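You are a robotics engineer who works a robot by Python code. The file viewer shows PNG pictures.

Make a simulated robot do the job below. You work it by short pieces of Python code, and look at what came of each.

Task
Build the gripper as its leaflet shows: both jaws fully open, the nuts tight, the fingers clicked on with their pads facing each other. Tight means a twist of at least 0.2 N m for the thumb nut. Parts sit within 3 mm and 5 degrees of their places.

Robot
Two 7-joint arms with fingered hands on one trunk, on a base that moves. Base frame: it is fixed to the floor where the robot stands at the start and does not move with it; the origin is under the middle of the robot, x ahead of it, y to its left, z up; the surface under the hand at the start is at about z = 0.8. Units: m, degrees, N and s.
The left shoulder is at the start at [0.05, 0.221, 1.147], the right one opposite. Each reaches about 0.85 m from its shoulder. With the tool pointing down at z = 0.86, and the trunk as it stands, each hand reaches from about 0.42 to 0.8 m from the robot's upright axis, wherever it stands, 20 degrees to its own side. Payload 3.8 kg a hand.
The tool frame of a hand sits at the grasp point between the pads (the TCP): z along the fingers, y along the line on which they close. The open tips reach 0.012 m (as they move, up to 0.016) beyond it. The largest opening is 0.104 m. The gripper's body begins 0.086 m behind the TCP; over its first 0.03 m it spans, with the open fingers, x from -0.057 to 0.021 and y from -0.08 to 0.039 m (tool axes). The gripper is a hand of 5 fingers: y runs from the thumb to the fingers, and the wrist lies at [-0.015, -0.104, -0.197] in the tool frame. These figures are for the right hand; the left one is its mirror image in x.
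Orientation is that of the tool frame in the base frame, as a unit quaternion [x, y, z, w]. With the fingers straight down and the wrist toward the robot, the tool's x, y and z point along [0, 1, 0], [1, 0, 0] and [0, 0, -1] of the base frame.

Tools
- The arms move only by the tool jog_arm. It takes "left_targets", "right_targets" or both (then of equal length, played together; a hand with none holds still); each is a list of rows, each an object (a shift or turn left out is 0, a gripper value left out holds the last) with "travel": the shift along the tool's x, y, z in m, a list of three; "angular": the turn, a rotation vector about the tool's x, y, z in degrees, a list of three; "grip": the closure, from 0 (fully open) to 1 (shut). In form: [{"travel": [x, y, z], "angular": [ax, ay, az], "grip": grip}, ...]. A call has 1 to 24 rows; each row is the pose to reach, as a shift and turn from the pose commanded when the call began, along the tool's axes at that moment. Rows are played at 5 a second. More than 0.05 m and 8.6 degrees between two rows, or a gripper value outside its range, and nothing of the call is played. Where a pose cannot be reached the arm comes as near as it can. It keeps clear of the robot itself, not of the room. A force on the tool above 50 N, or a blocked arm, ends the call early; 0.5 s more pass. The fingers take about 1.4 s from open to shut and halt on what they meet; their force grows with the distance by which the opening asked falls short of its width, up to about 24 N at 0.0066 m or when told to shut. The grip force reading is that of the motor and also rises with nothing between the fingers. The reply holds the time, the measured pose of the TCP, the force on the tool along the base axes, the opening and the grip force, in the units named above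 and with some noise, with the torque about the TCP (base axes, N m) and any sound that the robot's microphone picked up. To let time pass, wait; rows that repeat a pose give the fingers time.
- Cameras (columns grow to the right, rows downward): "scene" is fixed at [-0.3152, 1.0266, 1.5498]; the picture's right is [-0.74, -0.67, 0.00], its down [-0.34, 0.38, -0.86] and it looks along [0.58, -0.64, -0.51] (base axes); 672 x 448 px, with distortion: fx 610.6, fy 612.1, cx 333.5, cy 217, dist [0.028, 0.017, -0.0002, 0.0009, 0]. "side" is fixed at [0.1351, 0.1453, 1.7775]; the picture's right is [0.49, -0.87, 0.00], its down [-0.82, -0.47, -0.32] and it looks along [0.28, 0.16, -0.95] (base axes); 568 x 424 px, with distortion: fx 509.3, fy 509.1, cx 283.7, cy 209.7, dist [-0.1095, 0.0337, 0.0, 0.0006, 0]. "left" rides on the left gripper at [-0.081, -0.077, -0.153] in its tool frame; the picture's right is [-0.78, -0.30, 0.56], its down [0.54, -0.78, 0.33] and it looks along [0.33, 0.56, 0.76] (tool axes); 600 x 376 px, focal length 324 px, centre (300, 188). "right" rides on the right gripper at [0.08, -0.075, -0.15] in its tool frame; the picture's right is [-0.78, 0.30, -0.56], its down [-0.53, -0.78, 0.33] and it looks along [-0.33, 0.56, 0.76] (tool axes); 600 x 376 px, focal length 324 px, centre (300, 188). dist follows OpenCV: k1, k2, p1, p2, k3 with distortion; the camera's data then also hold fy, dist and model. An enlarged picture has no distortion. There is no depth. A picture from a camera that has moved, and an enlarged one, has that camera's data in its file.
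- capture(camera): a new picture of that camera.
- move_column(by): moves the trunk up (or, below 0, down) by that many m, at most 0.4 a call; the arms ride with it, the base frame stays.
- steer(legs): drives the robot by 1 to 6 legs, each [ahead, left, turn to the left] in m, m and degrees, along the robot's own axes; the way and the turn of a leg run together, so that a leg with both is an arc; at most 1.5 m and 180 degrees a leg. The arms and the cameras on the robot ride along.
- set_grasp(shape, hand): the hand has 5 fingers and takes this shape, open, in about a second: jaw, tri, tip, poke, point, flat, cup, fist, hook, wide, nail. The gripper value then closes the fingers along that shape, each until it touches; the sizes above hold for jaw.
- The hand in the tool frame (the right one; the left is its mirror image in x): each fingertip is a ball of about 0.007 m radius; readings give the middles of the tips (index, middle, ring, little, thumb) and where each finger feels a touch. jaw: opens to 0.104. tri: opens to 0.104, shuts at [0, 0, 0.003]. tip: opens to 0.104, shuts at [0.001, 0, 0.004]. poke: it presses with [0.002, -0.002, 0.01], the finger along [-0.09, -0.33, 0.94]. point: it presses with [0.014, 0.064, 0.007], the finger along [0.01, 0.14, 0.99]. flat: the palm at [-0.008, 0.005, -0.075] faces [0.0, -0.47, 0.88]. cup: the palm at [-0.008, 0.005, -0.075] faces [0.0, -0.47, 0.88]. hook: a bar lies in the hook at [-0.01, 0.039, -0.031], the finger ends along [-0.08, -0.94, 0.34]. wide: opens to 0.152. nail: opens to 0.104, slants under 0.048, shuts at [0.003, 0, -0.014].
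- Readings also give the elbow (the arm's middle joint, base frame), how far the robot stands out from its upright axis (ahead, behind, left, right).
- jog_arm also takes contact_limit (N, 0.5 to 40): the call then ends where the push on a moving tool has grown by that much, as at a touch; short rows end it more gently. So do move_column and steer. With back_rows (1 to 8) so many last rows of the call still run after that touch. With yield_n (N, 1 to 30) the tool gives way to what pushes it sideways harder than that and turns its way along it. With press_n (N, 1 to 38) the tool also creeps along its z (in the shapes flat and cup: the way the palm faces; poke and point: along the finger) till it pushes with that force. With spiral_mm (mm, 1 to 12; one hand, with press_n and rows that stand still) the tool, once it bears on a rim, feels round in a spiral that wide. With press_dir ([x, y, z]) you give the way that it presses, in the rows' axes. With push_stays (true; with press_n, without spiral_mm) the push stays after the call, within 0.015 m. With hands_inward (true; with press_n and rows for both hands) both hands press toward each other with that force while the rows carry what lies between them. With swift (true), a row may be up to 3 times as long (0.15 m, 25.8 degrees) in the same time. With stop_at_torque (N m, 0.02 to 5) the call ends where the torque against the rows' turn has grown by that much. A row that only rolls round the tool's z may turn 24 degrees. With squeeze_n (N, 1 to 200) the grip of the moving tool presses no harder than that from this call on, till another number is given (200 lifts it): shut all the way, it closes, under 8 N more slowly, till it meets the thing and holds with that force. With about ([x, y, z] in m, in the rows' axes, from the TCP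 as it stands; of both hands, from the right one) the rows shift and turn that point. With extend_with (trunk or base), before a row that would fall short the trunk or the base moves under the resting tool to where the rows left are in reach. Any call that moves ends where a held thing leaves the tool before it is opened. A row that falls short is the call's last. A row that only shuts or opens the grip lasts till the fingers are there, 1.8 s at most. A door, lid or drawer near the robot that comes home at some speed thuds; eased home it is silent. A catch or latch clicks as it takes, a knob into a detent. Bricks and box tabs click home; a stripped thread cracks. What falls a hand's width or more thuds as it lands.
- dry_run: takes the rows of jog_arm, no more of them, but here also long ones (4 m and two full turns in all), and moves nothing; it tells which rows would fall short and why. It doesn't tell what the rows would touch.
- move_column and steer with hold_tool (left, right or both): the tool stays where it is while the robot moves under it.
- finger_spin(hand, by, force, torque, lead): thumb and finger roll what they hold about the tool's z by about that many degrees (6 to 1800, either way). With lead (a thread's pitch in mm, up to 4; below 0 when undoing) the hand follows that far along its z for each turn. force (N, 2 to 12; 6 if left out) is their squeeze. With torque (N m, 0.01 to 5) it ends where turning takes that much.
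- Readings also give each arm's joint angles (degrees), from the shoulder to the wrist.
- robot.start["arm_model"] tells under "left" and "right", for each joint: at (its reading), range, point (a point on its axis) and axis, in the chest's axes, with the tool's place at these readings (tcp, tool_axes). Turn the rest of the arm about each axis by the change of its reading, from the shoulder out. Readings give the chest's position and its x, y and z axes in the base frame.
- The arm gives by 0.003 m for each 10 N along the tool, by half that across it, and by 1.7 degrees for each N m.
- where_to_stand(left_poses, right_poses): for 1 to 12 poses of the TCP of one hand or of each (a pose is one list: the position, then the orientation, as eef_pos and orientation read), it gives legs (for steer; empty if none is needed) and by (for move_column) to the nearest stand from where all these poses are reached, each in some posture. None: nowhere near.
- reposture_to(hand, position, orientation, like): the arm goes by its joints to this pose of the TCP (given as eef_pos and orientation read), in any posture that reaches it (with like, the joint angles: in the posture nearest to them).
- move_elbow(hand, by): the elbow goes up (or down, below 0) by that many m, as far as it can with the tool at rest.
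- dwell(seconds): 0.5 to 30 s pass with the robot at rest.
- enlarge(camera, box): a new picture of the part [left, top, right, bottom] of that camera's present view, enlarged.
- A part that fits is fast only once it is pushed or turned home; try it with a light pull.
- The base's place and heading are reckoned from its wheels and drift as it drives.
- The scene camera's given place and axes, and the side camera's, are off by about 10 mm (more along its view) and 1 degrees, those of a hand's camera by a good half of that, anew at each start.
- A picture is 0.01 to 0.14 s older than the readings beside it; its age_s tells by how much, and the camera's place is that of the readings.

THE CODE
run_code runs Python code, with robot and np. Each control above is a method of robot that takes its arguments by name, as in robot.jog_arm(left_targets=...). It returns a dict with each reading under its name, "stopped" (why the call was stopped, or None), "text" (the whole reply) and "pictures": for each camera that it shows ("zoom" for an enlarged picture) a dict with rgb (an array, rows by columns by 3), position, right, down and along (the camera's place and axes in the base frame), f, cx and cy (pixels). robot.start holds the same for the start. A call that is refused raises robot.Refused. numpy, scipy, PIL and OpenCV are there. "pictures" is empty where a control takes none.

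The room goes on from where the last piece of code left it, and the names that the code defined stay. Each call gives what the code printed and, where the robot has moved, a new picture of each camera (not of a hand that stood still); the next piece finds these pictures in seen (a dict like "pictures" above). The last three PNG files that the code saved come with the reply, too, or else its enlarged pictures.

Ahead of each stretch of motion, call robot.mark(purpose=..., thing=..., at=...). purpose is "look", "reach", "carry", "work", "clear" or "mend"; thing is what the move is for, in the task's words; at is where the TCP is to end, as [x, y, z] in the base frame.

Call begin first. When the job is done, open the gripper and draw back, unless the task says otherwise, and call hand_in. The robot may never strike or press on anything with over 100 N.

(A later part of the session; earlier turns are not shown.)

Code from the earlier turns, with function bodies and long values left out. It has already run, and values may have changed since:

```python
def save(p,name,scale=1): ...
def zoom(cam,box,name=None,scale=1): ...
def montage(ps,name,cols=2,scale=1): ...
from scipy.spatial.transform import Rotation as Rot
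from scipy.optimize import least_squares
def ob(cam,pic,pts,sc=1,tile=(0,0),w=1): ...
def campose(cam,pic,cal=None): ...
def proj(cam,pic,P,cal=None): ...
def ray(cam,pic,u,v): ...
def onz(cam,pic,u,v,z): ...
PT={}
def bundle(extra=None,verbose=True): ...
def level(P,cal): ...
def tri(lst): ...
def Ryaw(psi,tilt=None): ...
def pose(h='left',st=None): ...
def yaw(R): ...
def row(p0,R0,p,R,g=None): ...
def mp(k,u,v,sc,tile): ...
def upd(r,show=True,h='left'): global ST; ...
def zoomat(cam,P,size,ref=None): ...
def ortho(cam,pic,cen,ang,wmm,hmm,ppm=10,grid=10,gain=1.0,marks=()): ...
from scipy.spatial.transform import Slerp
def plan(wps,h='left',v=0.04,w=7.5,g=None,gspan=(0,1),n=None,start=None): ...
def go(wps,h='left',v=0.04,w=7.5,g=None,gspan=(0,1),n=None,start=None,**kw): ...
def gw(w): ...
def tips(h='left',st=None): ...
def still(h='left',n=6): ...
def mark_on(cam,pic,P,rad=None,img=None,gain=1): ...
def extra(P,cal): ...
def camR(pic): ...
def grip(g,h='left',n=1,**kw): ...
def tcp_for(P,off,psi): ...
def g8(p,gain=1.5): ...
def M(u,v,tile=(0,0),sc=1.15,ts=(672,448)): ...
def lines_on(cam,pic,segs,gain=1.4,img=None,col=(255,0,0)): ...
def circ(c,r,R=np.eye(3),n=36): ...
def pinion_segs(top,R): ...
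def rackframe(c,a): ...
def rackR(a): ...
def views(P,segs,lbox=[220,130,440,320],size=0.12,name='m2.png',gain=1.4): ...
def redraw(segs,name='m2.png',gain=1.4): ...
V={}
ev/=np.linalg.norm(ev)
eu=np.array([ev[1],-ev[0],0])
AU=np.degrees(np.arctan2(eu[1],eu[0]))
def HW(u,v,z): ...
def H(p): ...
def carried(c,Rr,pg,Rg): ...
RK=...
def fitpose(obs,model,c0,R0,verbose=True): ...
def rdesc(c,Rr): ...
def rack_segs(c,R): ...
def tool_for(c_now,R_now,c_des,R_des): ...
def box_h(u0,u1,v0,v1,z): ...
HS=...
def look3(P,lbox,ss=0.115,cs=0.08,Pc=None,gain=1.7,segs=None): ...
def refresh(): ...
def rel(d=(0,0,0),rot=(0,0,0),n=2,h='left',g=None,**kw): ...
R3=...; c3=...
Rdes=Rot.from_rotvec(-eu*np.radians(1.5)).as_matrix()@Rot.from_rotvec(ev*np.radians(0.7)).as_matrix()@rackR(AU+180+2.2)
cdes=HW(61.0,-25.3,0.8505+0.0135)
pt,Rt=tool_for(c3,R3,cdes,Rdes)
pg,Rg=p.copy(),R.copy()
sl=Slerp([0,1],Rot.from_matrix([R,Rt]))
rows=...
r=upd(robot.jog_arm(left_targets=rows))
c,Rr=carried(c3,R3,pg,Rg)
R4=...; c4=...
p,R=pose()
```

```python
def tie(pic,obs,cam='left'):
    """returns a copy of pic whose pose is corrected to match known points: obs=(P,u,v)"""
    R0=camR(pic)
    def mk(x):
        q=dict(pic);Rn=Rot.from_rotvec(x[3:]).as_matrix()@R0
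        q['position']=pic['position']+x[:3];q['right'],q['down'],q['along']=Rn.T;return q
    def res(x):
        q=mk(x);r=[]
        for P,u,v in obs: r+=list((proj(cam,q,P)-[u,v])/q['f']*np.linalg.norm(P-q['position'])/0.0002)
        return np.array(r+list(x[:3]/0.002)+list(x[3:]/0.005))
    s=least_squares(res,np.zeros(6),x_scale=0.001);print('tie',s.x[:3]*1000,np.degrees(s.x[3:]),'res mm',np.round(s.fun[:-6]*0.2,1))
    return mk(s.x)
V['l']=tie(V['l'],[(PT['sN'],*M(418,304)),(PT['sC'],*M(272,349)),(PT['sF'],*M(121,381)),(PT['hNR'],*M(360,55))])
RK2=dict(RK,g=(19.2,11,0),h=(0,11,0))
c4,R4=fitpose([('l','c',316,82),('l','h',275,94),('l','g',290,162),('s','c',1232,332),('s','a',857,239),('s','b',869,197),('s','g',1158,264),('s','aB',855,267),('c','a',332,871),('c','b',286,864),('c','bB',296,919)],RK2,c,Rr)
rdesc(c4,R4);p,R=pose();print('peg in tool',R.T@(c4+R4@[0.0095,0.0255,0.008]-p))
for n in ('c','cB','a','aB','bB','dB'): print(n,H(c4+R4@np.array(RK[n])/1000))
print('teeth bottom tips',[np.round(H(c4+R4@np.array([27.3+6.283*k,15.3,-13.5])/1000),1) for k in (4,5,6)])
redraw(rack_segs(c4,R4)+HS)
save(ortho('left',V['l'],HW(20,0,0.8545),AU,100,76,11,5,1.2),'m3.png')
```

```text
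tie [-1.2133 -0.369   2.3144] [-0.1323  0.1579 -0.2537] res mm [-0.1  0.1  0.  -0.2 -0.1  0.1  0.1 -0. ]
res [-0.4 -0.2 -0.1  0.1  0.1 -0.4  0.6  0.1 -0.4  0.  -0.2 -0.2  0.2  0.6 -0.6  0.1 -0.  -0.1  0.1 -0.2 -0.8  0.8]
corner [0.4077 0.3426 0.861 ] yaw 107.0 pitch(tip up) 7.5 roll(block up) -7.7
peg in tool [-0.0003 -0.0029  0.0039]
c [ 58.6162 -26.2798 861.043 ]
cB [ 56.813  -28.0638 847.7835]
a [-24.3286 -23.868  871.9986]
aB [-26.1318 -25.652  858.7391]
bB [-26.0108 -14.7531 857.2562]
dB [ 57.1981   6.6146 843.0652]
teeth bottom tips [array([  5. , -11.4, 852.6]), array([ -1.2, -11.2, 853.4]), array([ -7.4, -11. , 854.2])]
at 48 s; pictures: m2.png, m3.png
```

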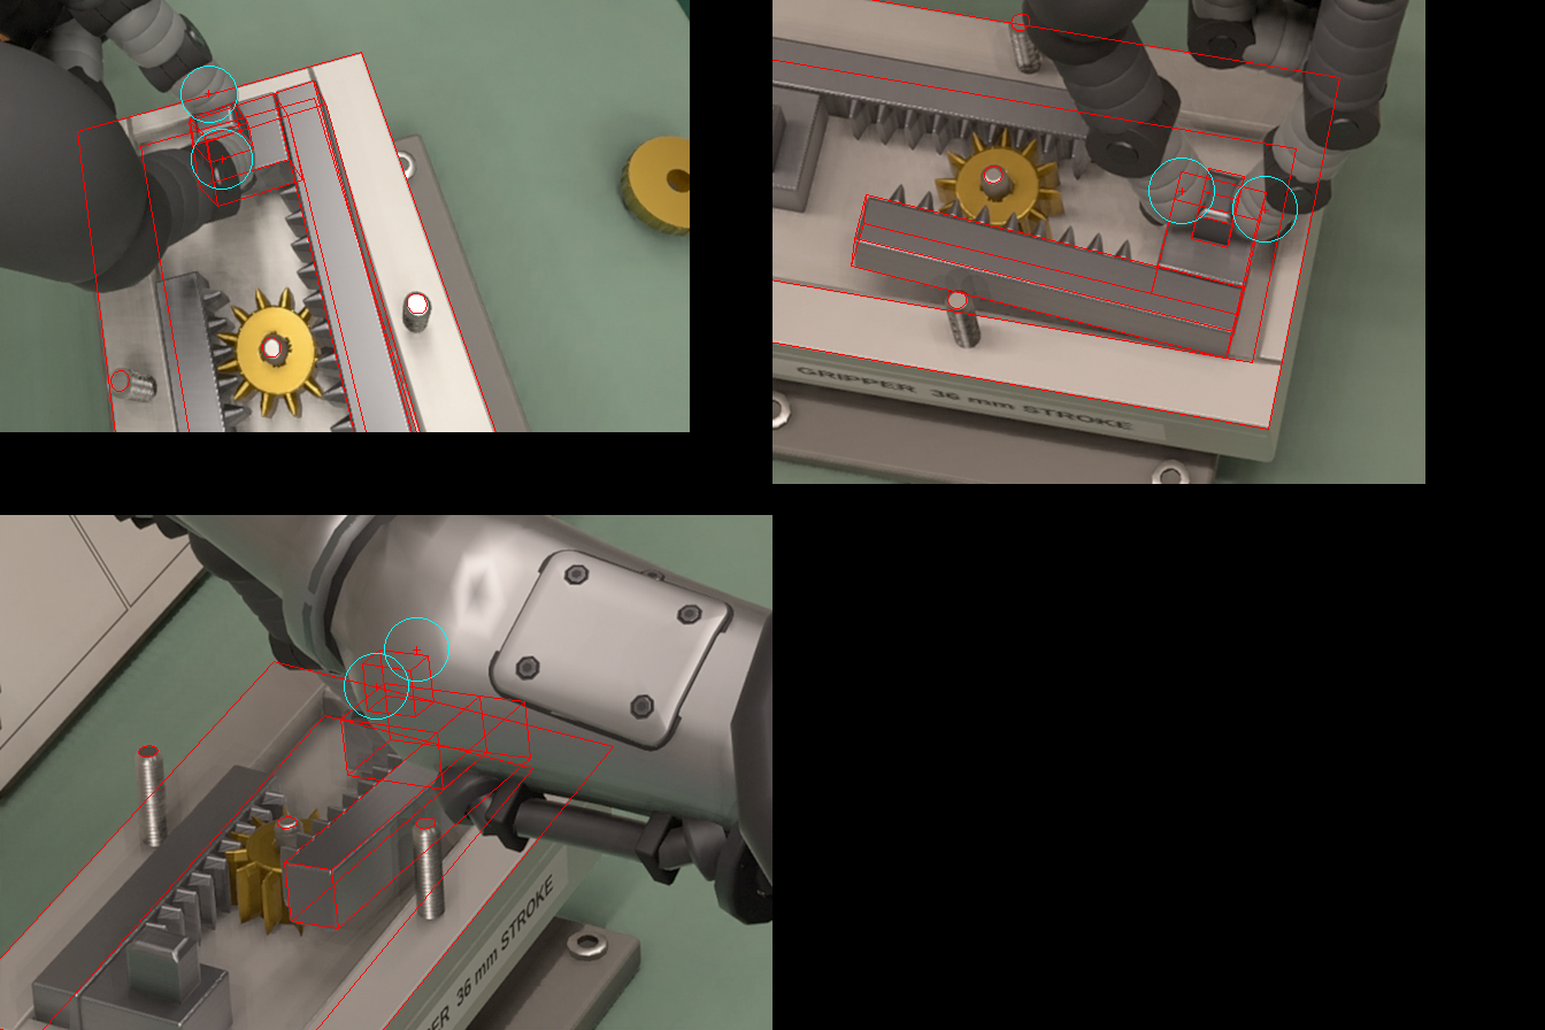

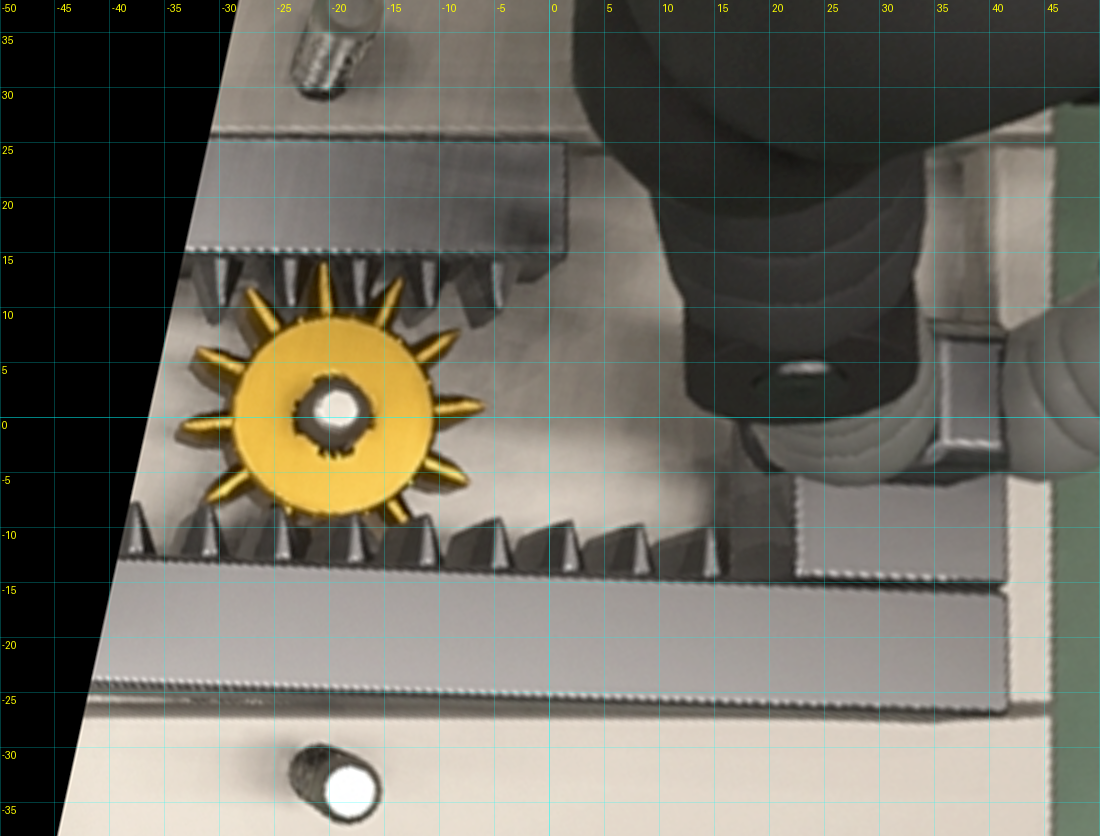

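```python
pk=H(c4+R4@[0.0095,0.0255,0.008]);print('peg',pk)
du,dv=52.0-pk[0],0.2-pk[1];print(du,dv)
p,R=pose();pg,Rg=p.copy(),R.copy()
d=eu*du/1000+ev*dv/1000
Rt=Rot.from_euler('z',1.0,degrees=True).as_matrix()@R
rows=[row(p,R,p+[0,0,0.004],R),row(p,R,p+0.5*d+[0,0,0.007],Rt),row(p,R,p+d+[0,0,0.007],Rt)]
robot.mark(purpose='mend',thing='second rack',at=list(p+d+[0,0,0.007]))
r=upd(robot.jog_arm(left_targets=rows));print(r['left_fingertips'])
look3(HW(25,-10,0.86),[240,200,470,376],ss=0.13,cs=0.12)
```

```text
peg [ 50.5511   0.3168 866.7064]
1.4488642165719554 -0.11683965770863858
t 49.2 stop: None | p [0.435  0.3564 0.8769] yaw -64.5 tilt [-0.3745 -0.1522] | F [-0.4, 0.2, -1.1] T [-0.02, -0.01, -0.01] | w 0.0058 g 10.2
   > left_touch: [[-0.0001, 0.0038, 0.0045], -, -, -, [0.0002, -0.0059, 0.002]]
   > left joints allow a turn about the tool's z of: [40.0, -220.0]
[[-0.001, 0.007, 0.0042], [0.008, -0.0031, -0.0572], [0.0253, -0.0041, -0.0649], [0.0373, -0.0048, -0.0707], [0.001, -0.0107, 0.0017]]
at 49 s; pictures: scene, left, side, m2.png
```

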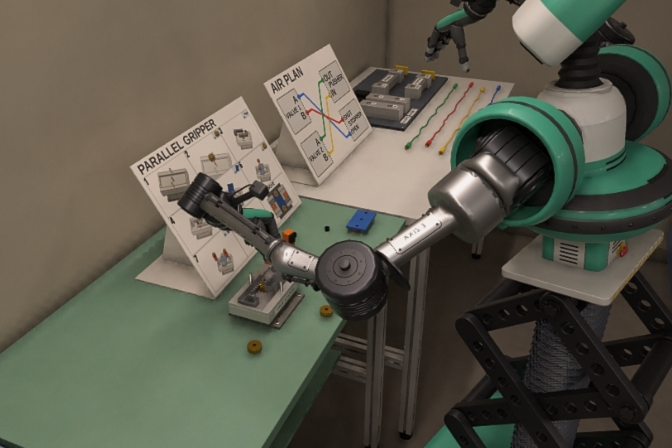

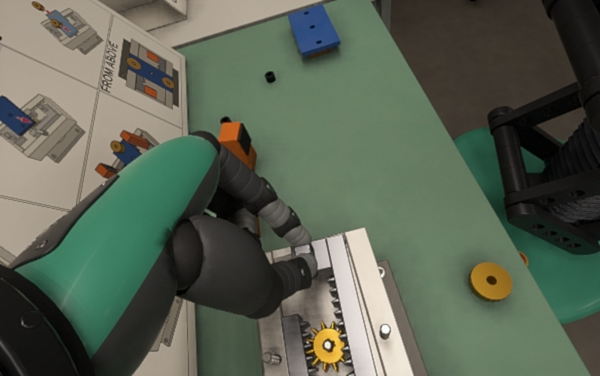

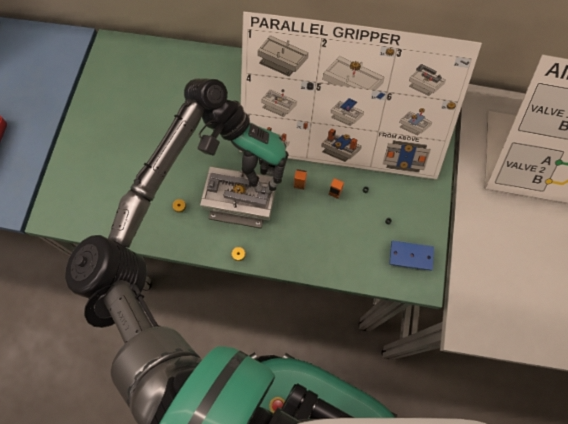

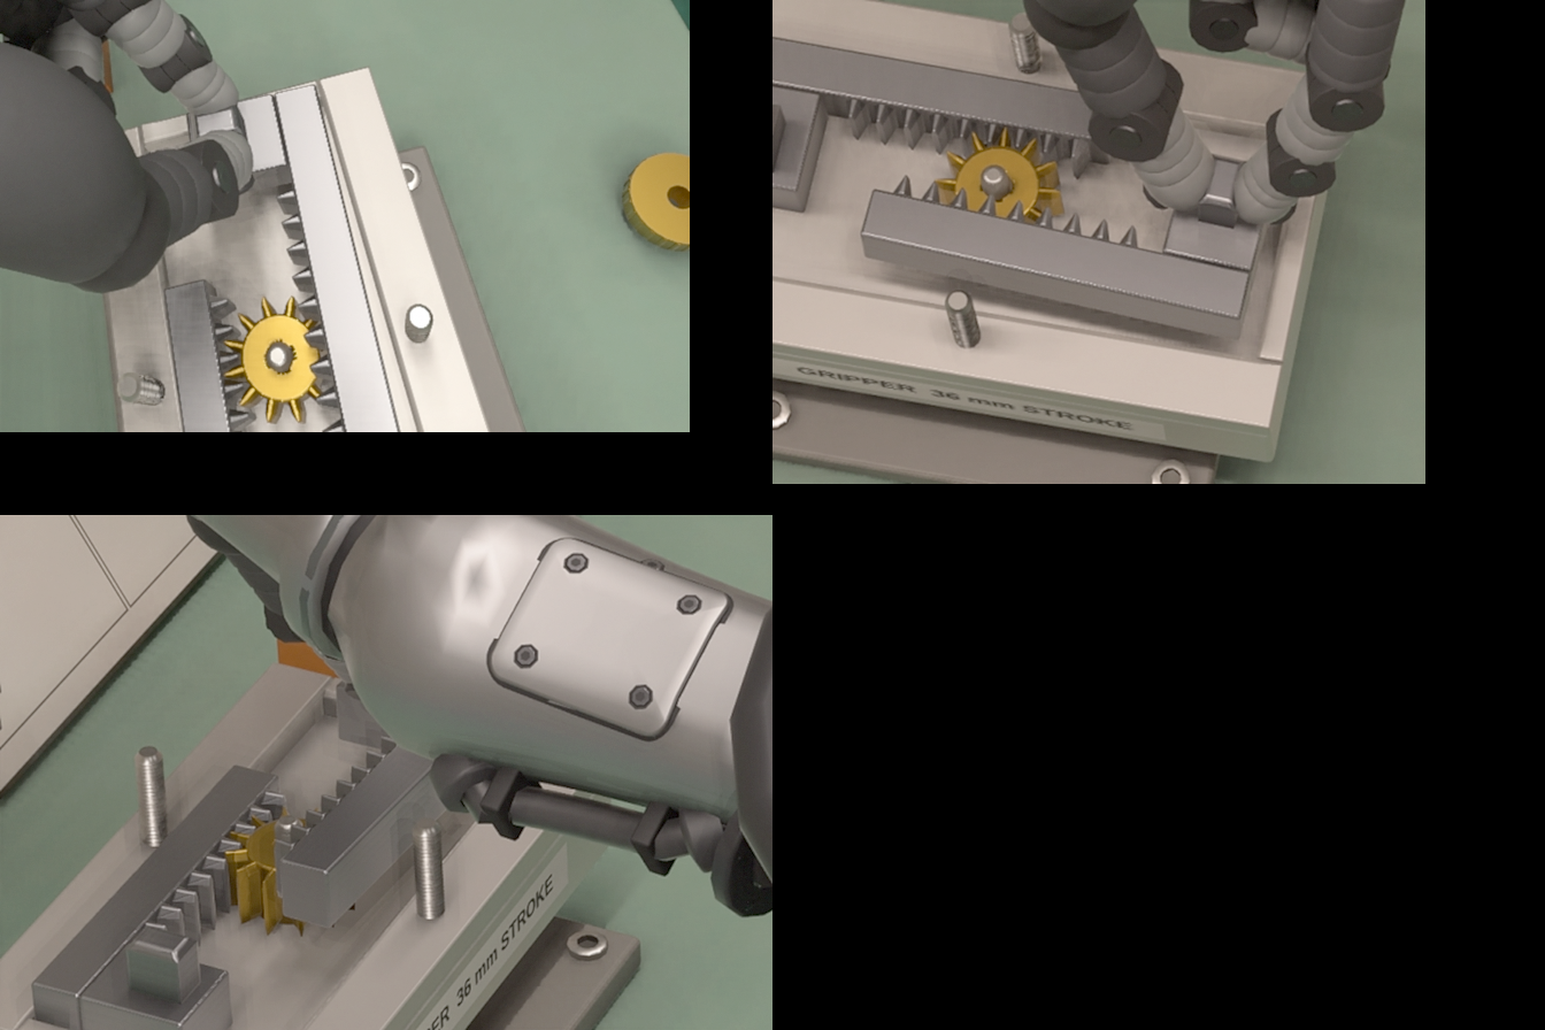

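```python
V['l']=tie(V['l'],[(PT['sN'],*M(420,317)),(PT['sC'],*M(278,356)),(PT['sF'],*M(128,386)),(PT['hNR'],*M(369,69))])
c5,R5=fitpose([('l','c',315,86),('l','h',274,97),('l','g',286,164),('s','c',1240,316),('s','a',863,233),('s','b',875,190),('s','g',1165,250),('s','aB',866,256),('c','a',327,872),('c','b',282,861),('c','aB',331,926),('c','bB',287,915)],RK2,c4,R4)
rdesc(c5,R5);print('peg',H(c5+R5@[0.0095,0.0255,0.008]))
for n in ('c','cB','a','aB','bB','dB'): print(n,H(c5+R5@np.array(RK[n])/1000))
print('teeth bottom tips',[np.round(H(c5+R5@np.array([27.3+6.283*k,15.3,-13.5])/1000),1) for k in (4,5,6)])
save(ortho('left',V['l'],HW(20,0,0.8545),AU,100,76,11,5,1.2),'m3.png')
```

```text
tie [-0.1637  1.2818  0.9963] [-0.1655 -0.006  -0.0692] res mm [ 0.1  0.1 -0.3  0.1  0.2 -0.1 -0.  -0.2]
res [-0.6 -0.2 -0.5 -0.4  0.2 -0.   0.4  0.3 -0.4  0.2 -0.2 -0.1  0.2  0.5 -0.6  0.6 -0.2 -0.2 -0.3 -0.3 -0.1  0.2 -0.6  0.2]
corner [0.4101 0.342  0.8657] yaw 107.2 pitch(tip up) 3.5 roll(block up) -3.0
peg [ 51.5482   1.8523 872.9034]
c [ 59.9459 -24.2623 865.6916]
cB [ 59.1009 -24.9537 852.2358]
a [-23.5682 -22.087  870.8244]
aB [-24.4132 -22.7784 857.3686]
bB [-24.1628 -11.7966 856.7886]
dB [ 59.8976   9.9886 850.3904]
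teeth bottom tips [array([  7.1,  -8.3, 854.6]), array([  0.9,  -8.2, 855. ]), array([ -5.4,  -8. , 855.4])]
at 49 s; pictures: m3.png
```

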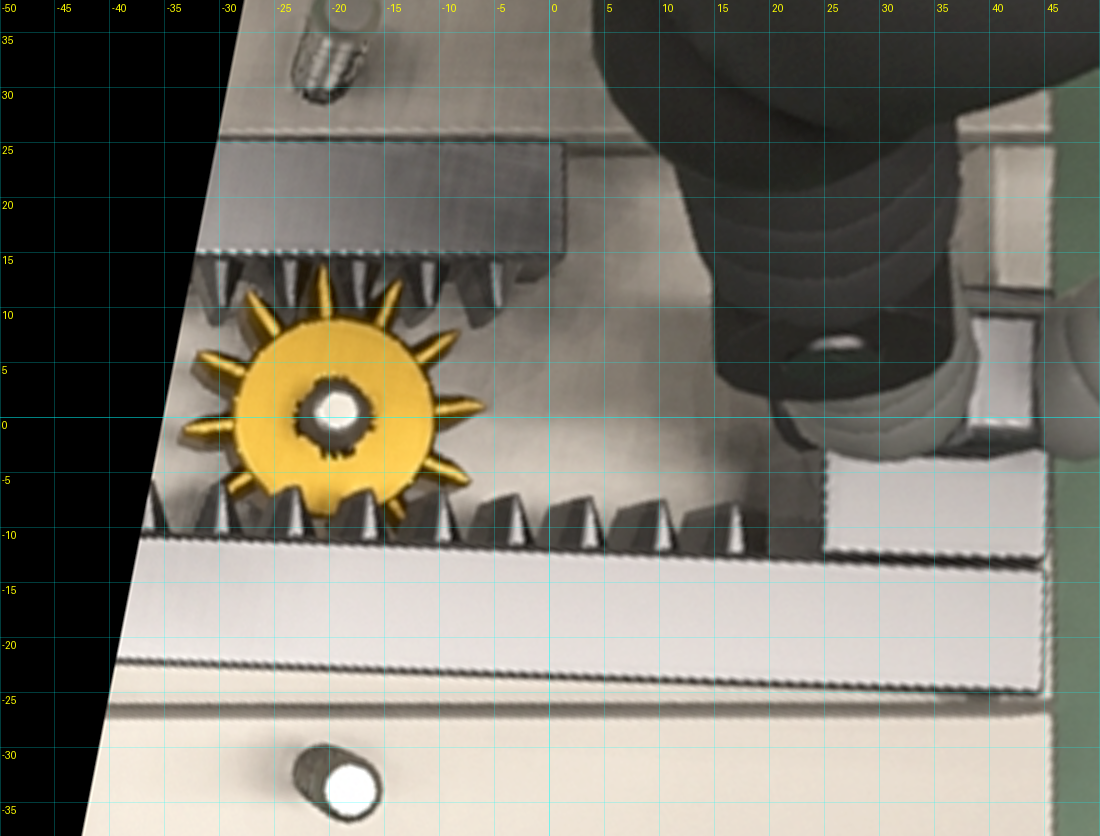

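```python
p,R=pose();pg,Rg=p.copy(),R.copy()
d=eu*0.0018-ev*0.0018
Rt=Rot.from_euler('z',2.0,degrees=True).as_matrix()@R
rows=[row(p,R,p+d+[0,0,0.001],Rt),row(p,R,p+d+[0,0,0.000],Rt),row(p,R,p+d+[0,0,-0.003],Rt),row(p,R,p+d+[0,0,-0.0055],Rt)]
robot.mark(purpose='work',thing='second rack',at=list(p+d+[0,0,-0.011]))
r=upd(robot.jog_arm(left_targets=rows));print(r['left_fingertips'])
look3(HW(25,-10,0.86),[240,200,470,376],ss=0.13,cs=0.12)
```

```text
t 50.4 stop: None | p [0.4326 0.3512 0.8721] yaw -62.2 tilt [-0.3675 -0.1684] | F [0.9, -0.1, -0.2] T [-0.03, -0.04, 0.03] | w 0.0058 g 9.6
   > left_touch: [[0.0005, 0.004, 0.0061], -, -, -, [-0.0003, -0.0058, 0.0019]]
   > left joints allow a turn about the tool's z of: [40.0, -230.0]
[[-0.001, 0.007, 0.0042], [0.008, -0.0031, -0.0572], [0.0253, -0.0041, -0.0649], [0.0373, -0.0048, -0.0707], [0.001, -0.0107, 0.0017]]
at 50 s; pictures: scene, left, side, m2.png
```

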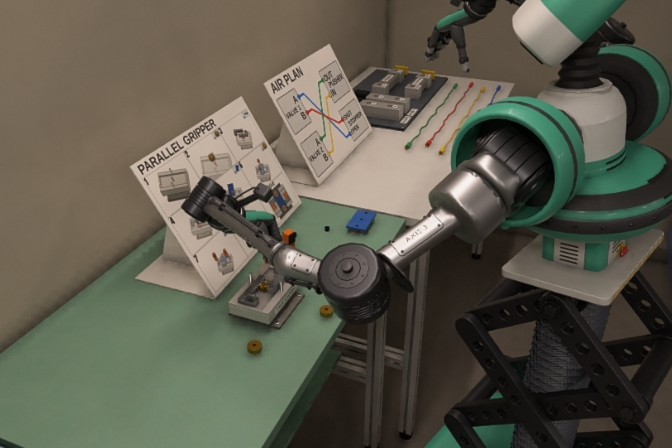

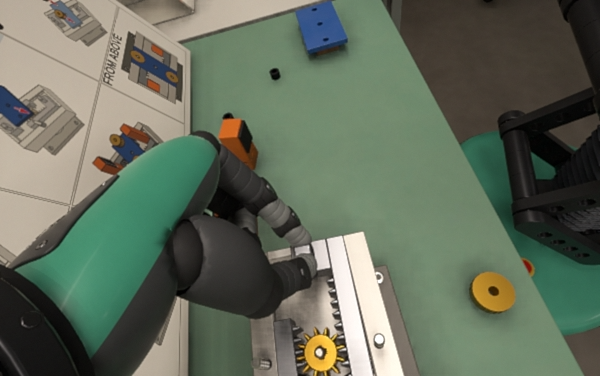

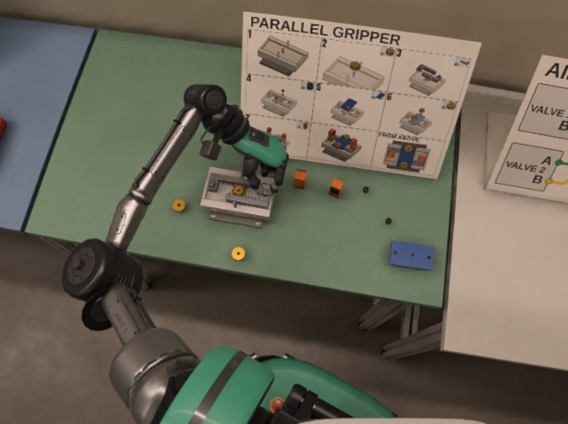

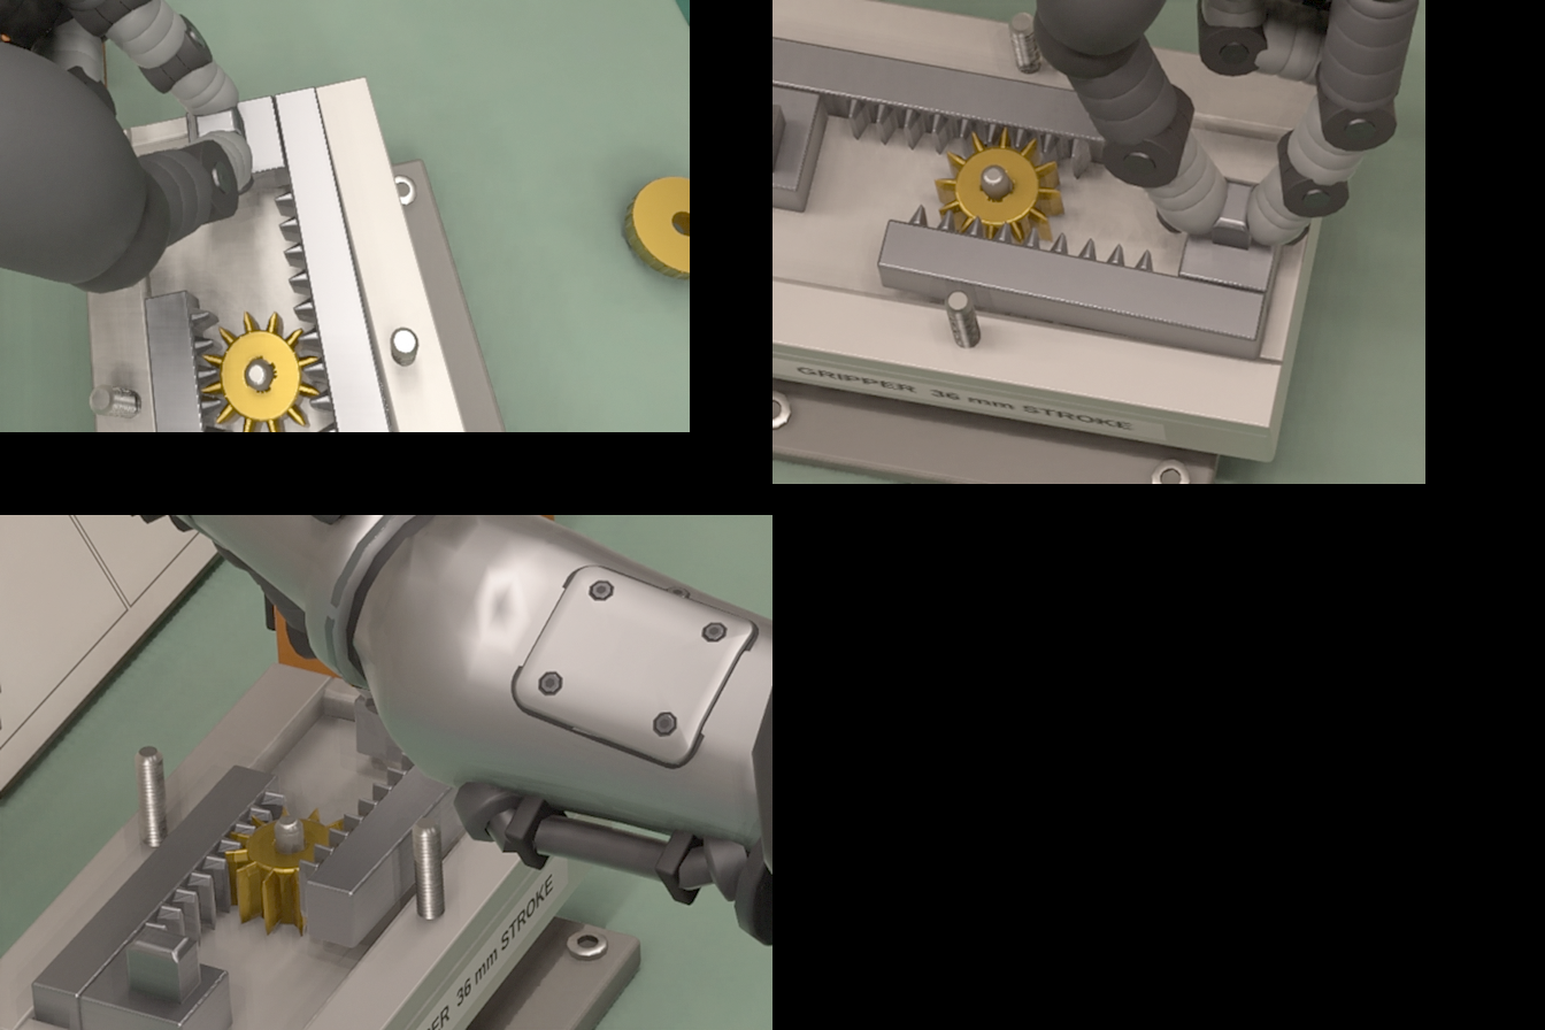

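```python
V['l']=tie(V['l'],[(PT['sN'],*M(405,340)),(PT['sC'],*M(257,375)),(PT['sF'],*M(99,400)),(PT['hNR'],*M(365,78))])
c6,R6=fitpose([('l','c',316,88),('l','h',274,97),('l','g',286,166),('s','c',1255,339),('s','a',879,265),('s','b',889,220),('s','g',1181,274),('s','aB',882,286),('c','a',349,892),('c','b',306,880),('c','aB',353,946),('c','bB',310,934)],RK2,c5,R5)
rdesc(c6,R6);print('peg',H(c6+R6@[0.0095,0.0255,0.008]))
for n in ('c','cB','a','aB','bB','dB'): print(n,H(c6+R6@np.array(RK[n])/1000))
print('teeth bottom tips',[np.round(H(c6+R6@np.array([27.3+6.283*k,15.3,-13.5])/1000),1) for k in (4,5,6)])
```

```text
tie [-1.0214  0.2358  0.6643] [-0.3527  0.0062 -0.1765] res mm [ 0.1  0.3 -0.3 -0.   0.3 -0.1 -0.  -0.2]
res [-0.5 -0.2 -0.3 -0.3 -0.  -0.2  0.4  0.4 -0.5 -0.3  0.  -0.4 -0.2  0.6 -0.5 -0.   0.5  0.  -0.  -0.   0.3  0.2 -0.5  0.2]
corner [0.4086 0.3378 0.8598] yaw 107.8 pitch(tip up) 2.9 roll(block up) -1.2
peg [ 54.7759  -1.1778 867.8037]
c [ 63.4947 -26.9696 859.8495]
cB [ 62.802  -27.234  846.3698]
a [-20.0868 -25.7114 864.12  ]
aB [-20.7795 -25.9759 850.6404]
bB [-20.6254 -14.9792 850.4168]
dB [ 63.2923   7.7553 845.6583]
teeth bottom tips [array([ 10.7, -11.2, 848.7]), array([  4.4, -11.1, 849.1]), array([ -1.9, -11. , 849.4])]
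at 50 s; pictures: none, as the robot has not moved
```

```python
p,R=pose()
d=-eu*0.0014+ev*0.0015
Rt=Rot.from_euler('z',1.0,degrees=True).as_matrix()@R
rows=[row(p,R,p+d,Rt)]+[row(p,R,p+d+[0,0,-z],Rt) for z in (0.001,0.003,0.005,0.0065)]
r=upd(robot.jog_arm(left_targets=rows,contact_limit=4));print(r['left_fingertips'])
look3(HW(25,-10,0.86),[240,200,470,376],ss=0.13,cs=0.12,segs=rack_segs(HW(61.7,-25.5,0.8545),rackR(AU+180)))
```

```text
t 52.3 stop: stopped in row 5 (left hand): the force on the tool changed by as much as was asked; the commanded pose now lies on the row's line, as far along as the tool got | p [0.4348 0.3573 0.8671] yaw -61.2 tilt [-0.3653 -0.1737] | F [1.6, 2.0, 0.8] T [-0.01, -0.03, -0.02] | w 0.0058 g 10.1
   > left_touch: [[0.0, 0.0036, 0.0059], -, -, -, [0.0002, -0.0051, 0.0022]]
   > left joints allow a turn about the tool's z of: [40.0, -230.0]
   > stopped in row 5 (left hand): the force on the tool changed by as much as was asked; the commanded pose now lies on the row's line, as far along as the tool got
[[-0.002, 0.006, 0.0042], [0.008, -0.0031, -0.0572], [0.0253, -0.0041, -0.0649], [0.0373, -0.0048, -0.0707], [0.001, -0.0107, 0.0017]]
at 52 s; pictures: scene, left, side, m2.png
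```

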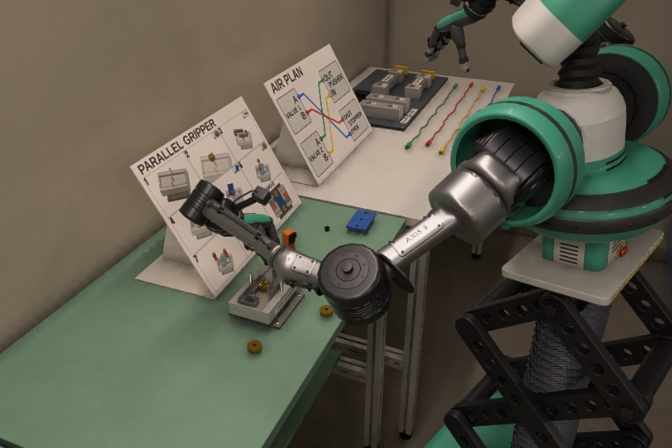

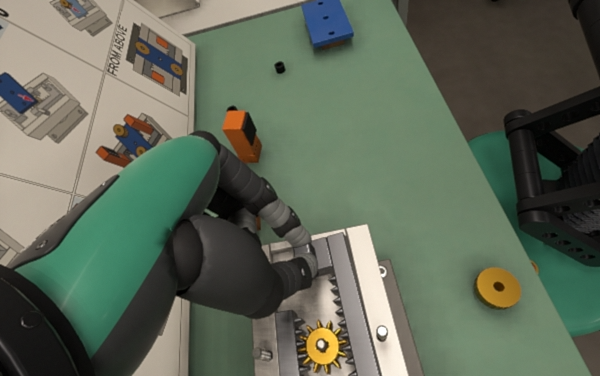

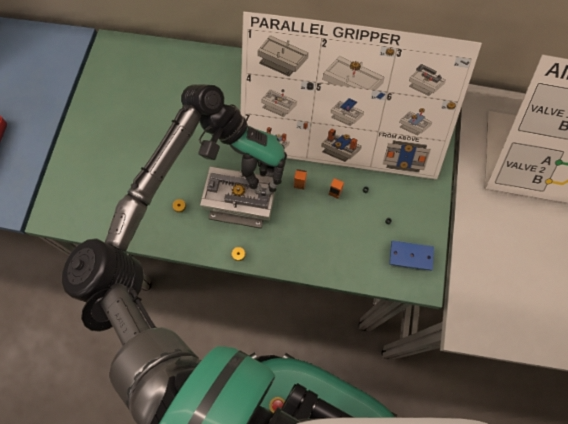

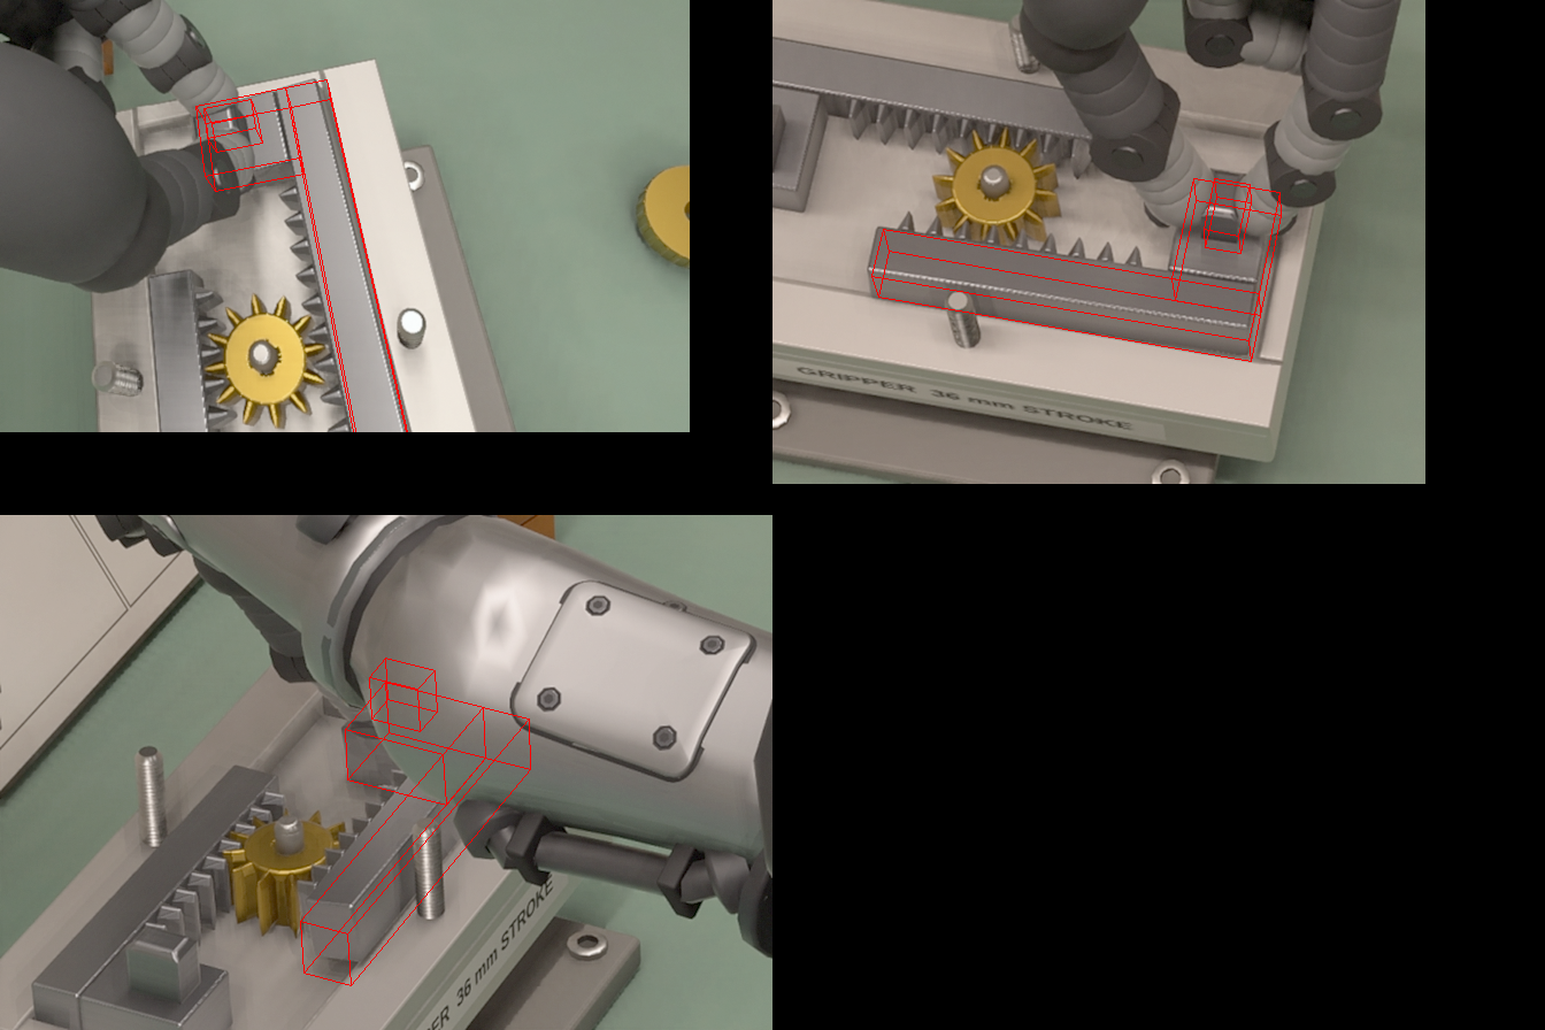

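```python
V['l']=tie(V['l'],[(PT['sN'],*M(412,321)),(PT['sC'],*M(261,355)),(PT['sF'],*M(101,376)),(PT['hNR'],*M(374,60))])
c7,R7=fitpose([('l','c',315,84),('l','h',276,93),('l','g',288,162),('s','c',1246,326),('s','a',869,267),('s','b',877,228),('s','g',1170,267),('s','aB',873,294),('c','a',348,908),('c','b',303,902),('c','aB',358,961)],RK2,c6,R6)
rdesc(c7,R7);print('peg',H(c7+R7@[0.0095,0.0255,0.008]))
for n in ('c','cB','a','aB','bB','dB','eB'): print(n,H(c7+R7@np.array(RK[n])/1000))
print('teeth bottom tips',[np.round(H(c7+R7@np.array([27.3+6.283*k,15.3,-13.5])/1000),1) for k in (4,5,6)])
save(ortho('left',V['l'],HW(20,0,0.8545),AU,100,76,11,5,1.2),'m3.png')
```

```text
tie [-1.5637  0.3554  0.6262] [-0.2721  0.0569 -0.2096] res mm [ 0.1  0.2 -0.3 -0.1  0.2  0.   0.  -0.1]
res [-0.4 -0.8 -0.8 -0.1 -0.  -0.   0.5  0.6 -0.6  0.   0.  -0.9 -0.1  0.6 -0.9  0.3  0.1  0.  -0.1 -0.2 -0.1  0.6]
corner [0.4107 0.341  0.8583] yaw 110.2 pitch(tip up) 2.4 roll(block up) -6.9
peg [ 51.115    2.0553 863.6054]
c [ 61.0855 -23.9681 858.326 ]
cB [ 60.5575 -25.6041 844.9358]
a [-22.5097 -26.1643 861.8905]
aB [-23.0377 -27.8002 848.5004]
bB [-23.3808 -16.8851 847.1804]
dB [ 59.466    9.1259 840.7358]
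eB [ 40.29     8.6221 841.5534]
teeth bottom tips [array([  7.7, -11.8, 845.3]), array([  1.4, -12. , 845.6]), array([ -4.8, -12.1, 845.9])]
at 52 s; pictures: m3.png
```

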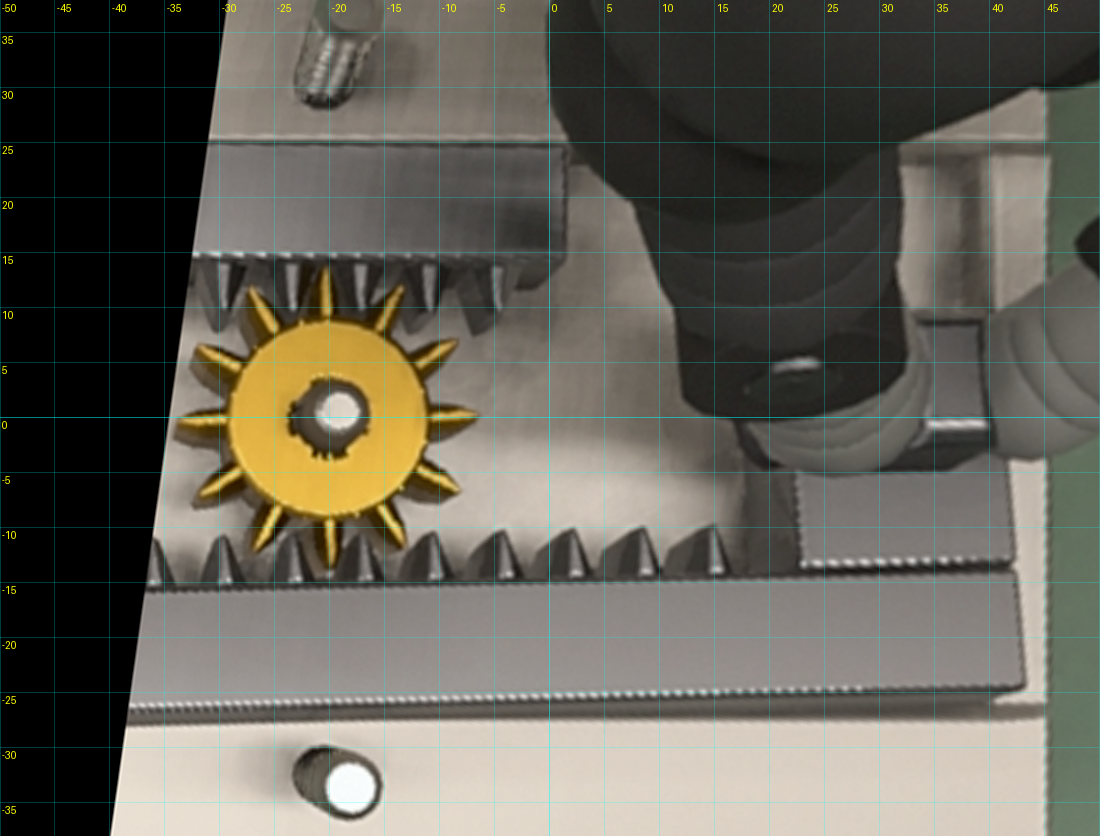

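```python
r=rel([0,0,0.0005],(0,0,-3.5),n=3);print(r['left_fingertips'])
look3(HW(25,-10,0.86),[240,200,470,376],ss=0.13,cs=0.12,segs=rack_segs(HW(61.7,-25.5,0.8545),rackR(AU+180)))
```

```text
t 53.1 stop: None | p [0.4345 0.3568 0.8676] yaw -64.7 tilt [-0.3754 -0.1496] | F [5.6, 1.0, 2.5] T [-0.01, -0.02, 0.02] | w 0.0056 g 10.1
   > left_touch: [[0.0006, 0.0036, 0.0063], -, -, -, [-0.0001, -0.0063, 0.0022]]
   > left joints allow a turn about the tool's z of: [40.0, -220.0]
[[-0.002, 0.006, 0.0042], [0.008, -0.0031, -0.0572], [0.0253, -0.0041, -0.0649], [0.0373, -0.0048, -0.0707], [0.0003, -0.0111, 0.0021]]
at 53 s; pictures: scene, left, side, m2.png
```

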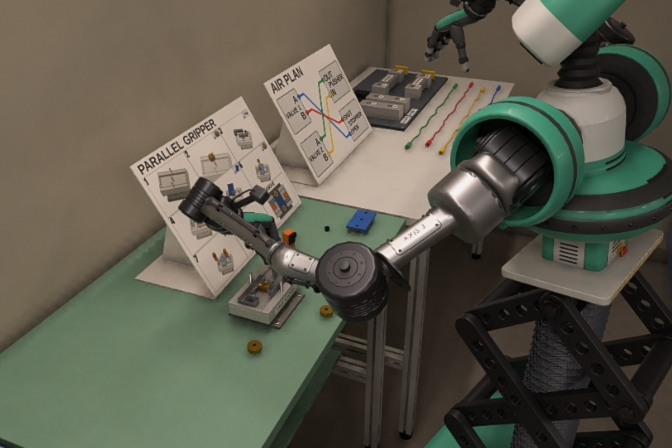

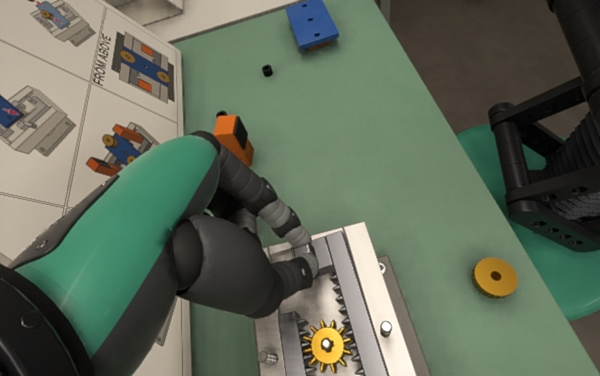

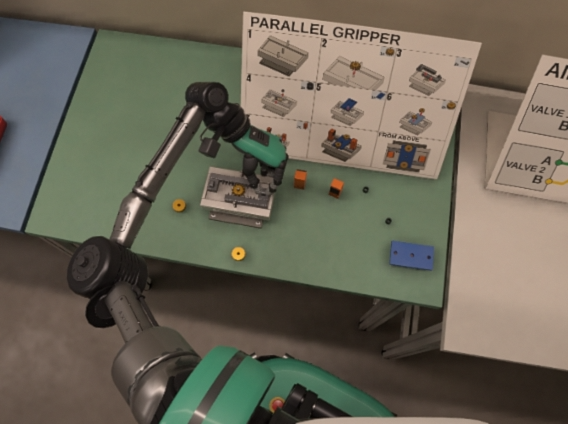

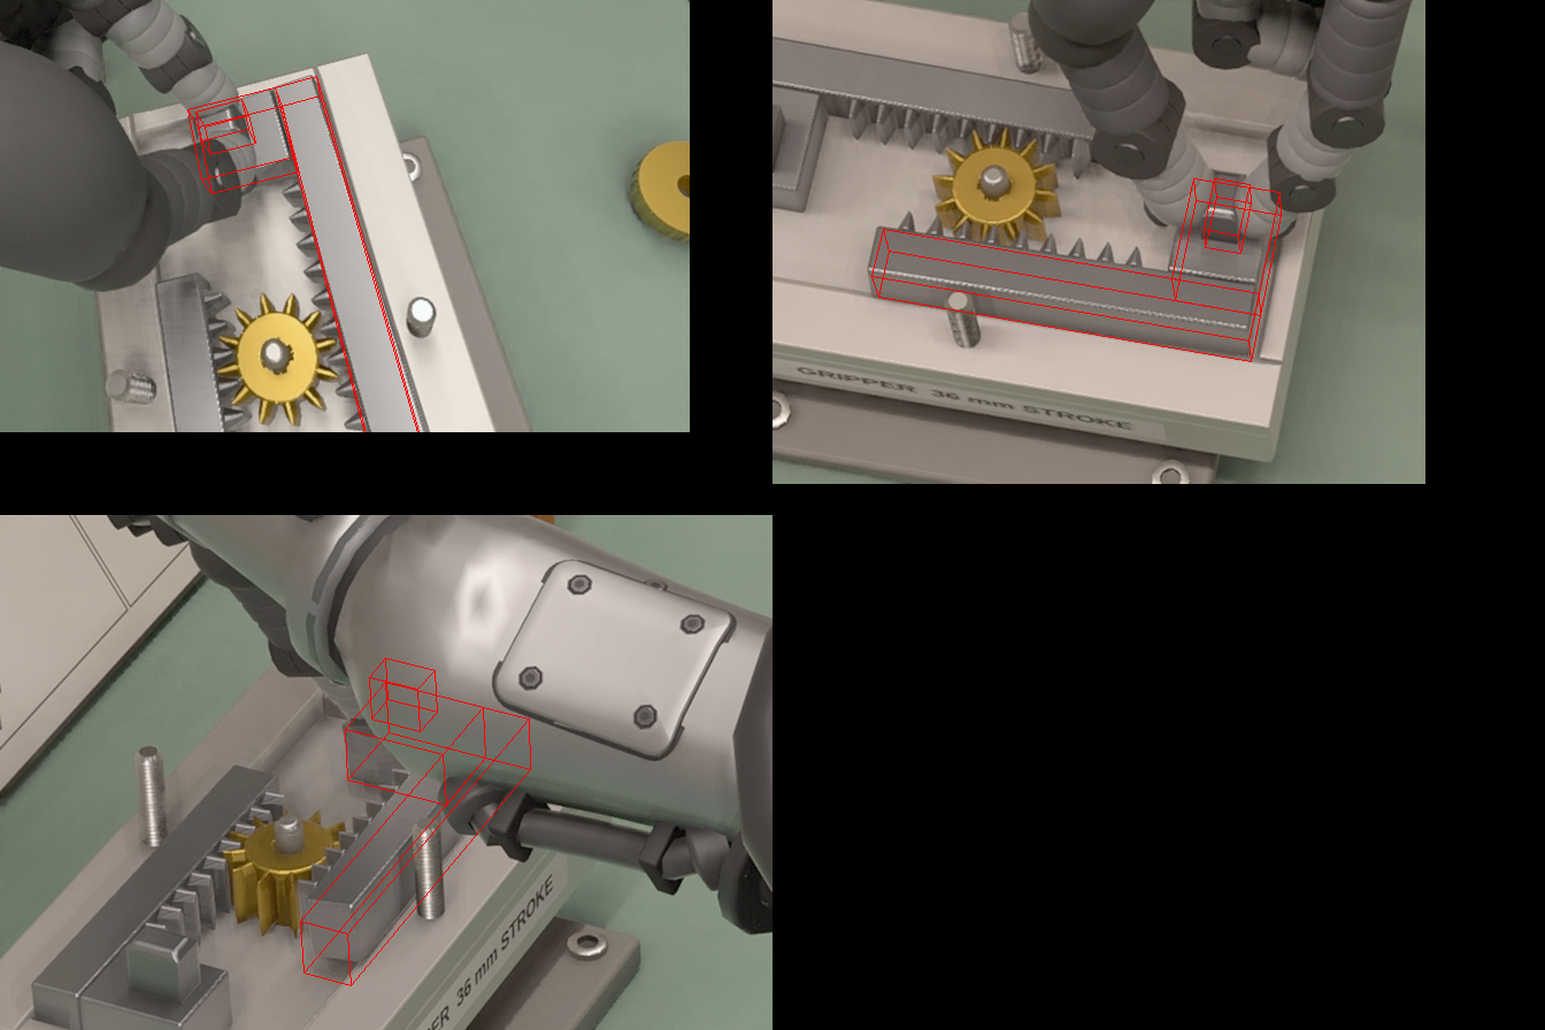

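```python
r=rel(ev*0.0014+eu*0.0008,(0,0,-1),n=3);print(r['left_fingertips'])
look3(HW(25,-10,0.86),[240,200,470,376],ss=0.13,cs=0.12,segs=rack_segs(HW(61.7,-25.5,0.8545),rackR(AU+180)))
```

```text
t 53.8 stop: None | p [0.4338 0.3577 0.8676] yaw -65.6 tilt [-0.3755 -0.1426] | F [2.2, 1.2, 1.5] T [-0.05, -0.03, -0.03] | w 0.0055 g 10.0
   > left_touch: [[0.0012, 0.0034, 0.0058], -, -, -, [0.0001, -0.0068, 0.003]]
   > left joints allow a turn about the tool's z of: [40.0, -230.0]
[[-0.002, 0.006, 0.0042], [0.008, -0.0031, -0.0572], [0.0253, -0.0041, -0.0649], [0.0373, -0.0048, -0.0707], [0.0003, -0.0111, 0.0021]]
at 54 s; pictures: scene, side, m2.png
```

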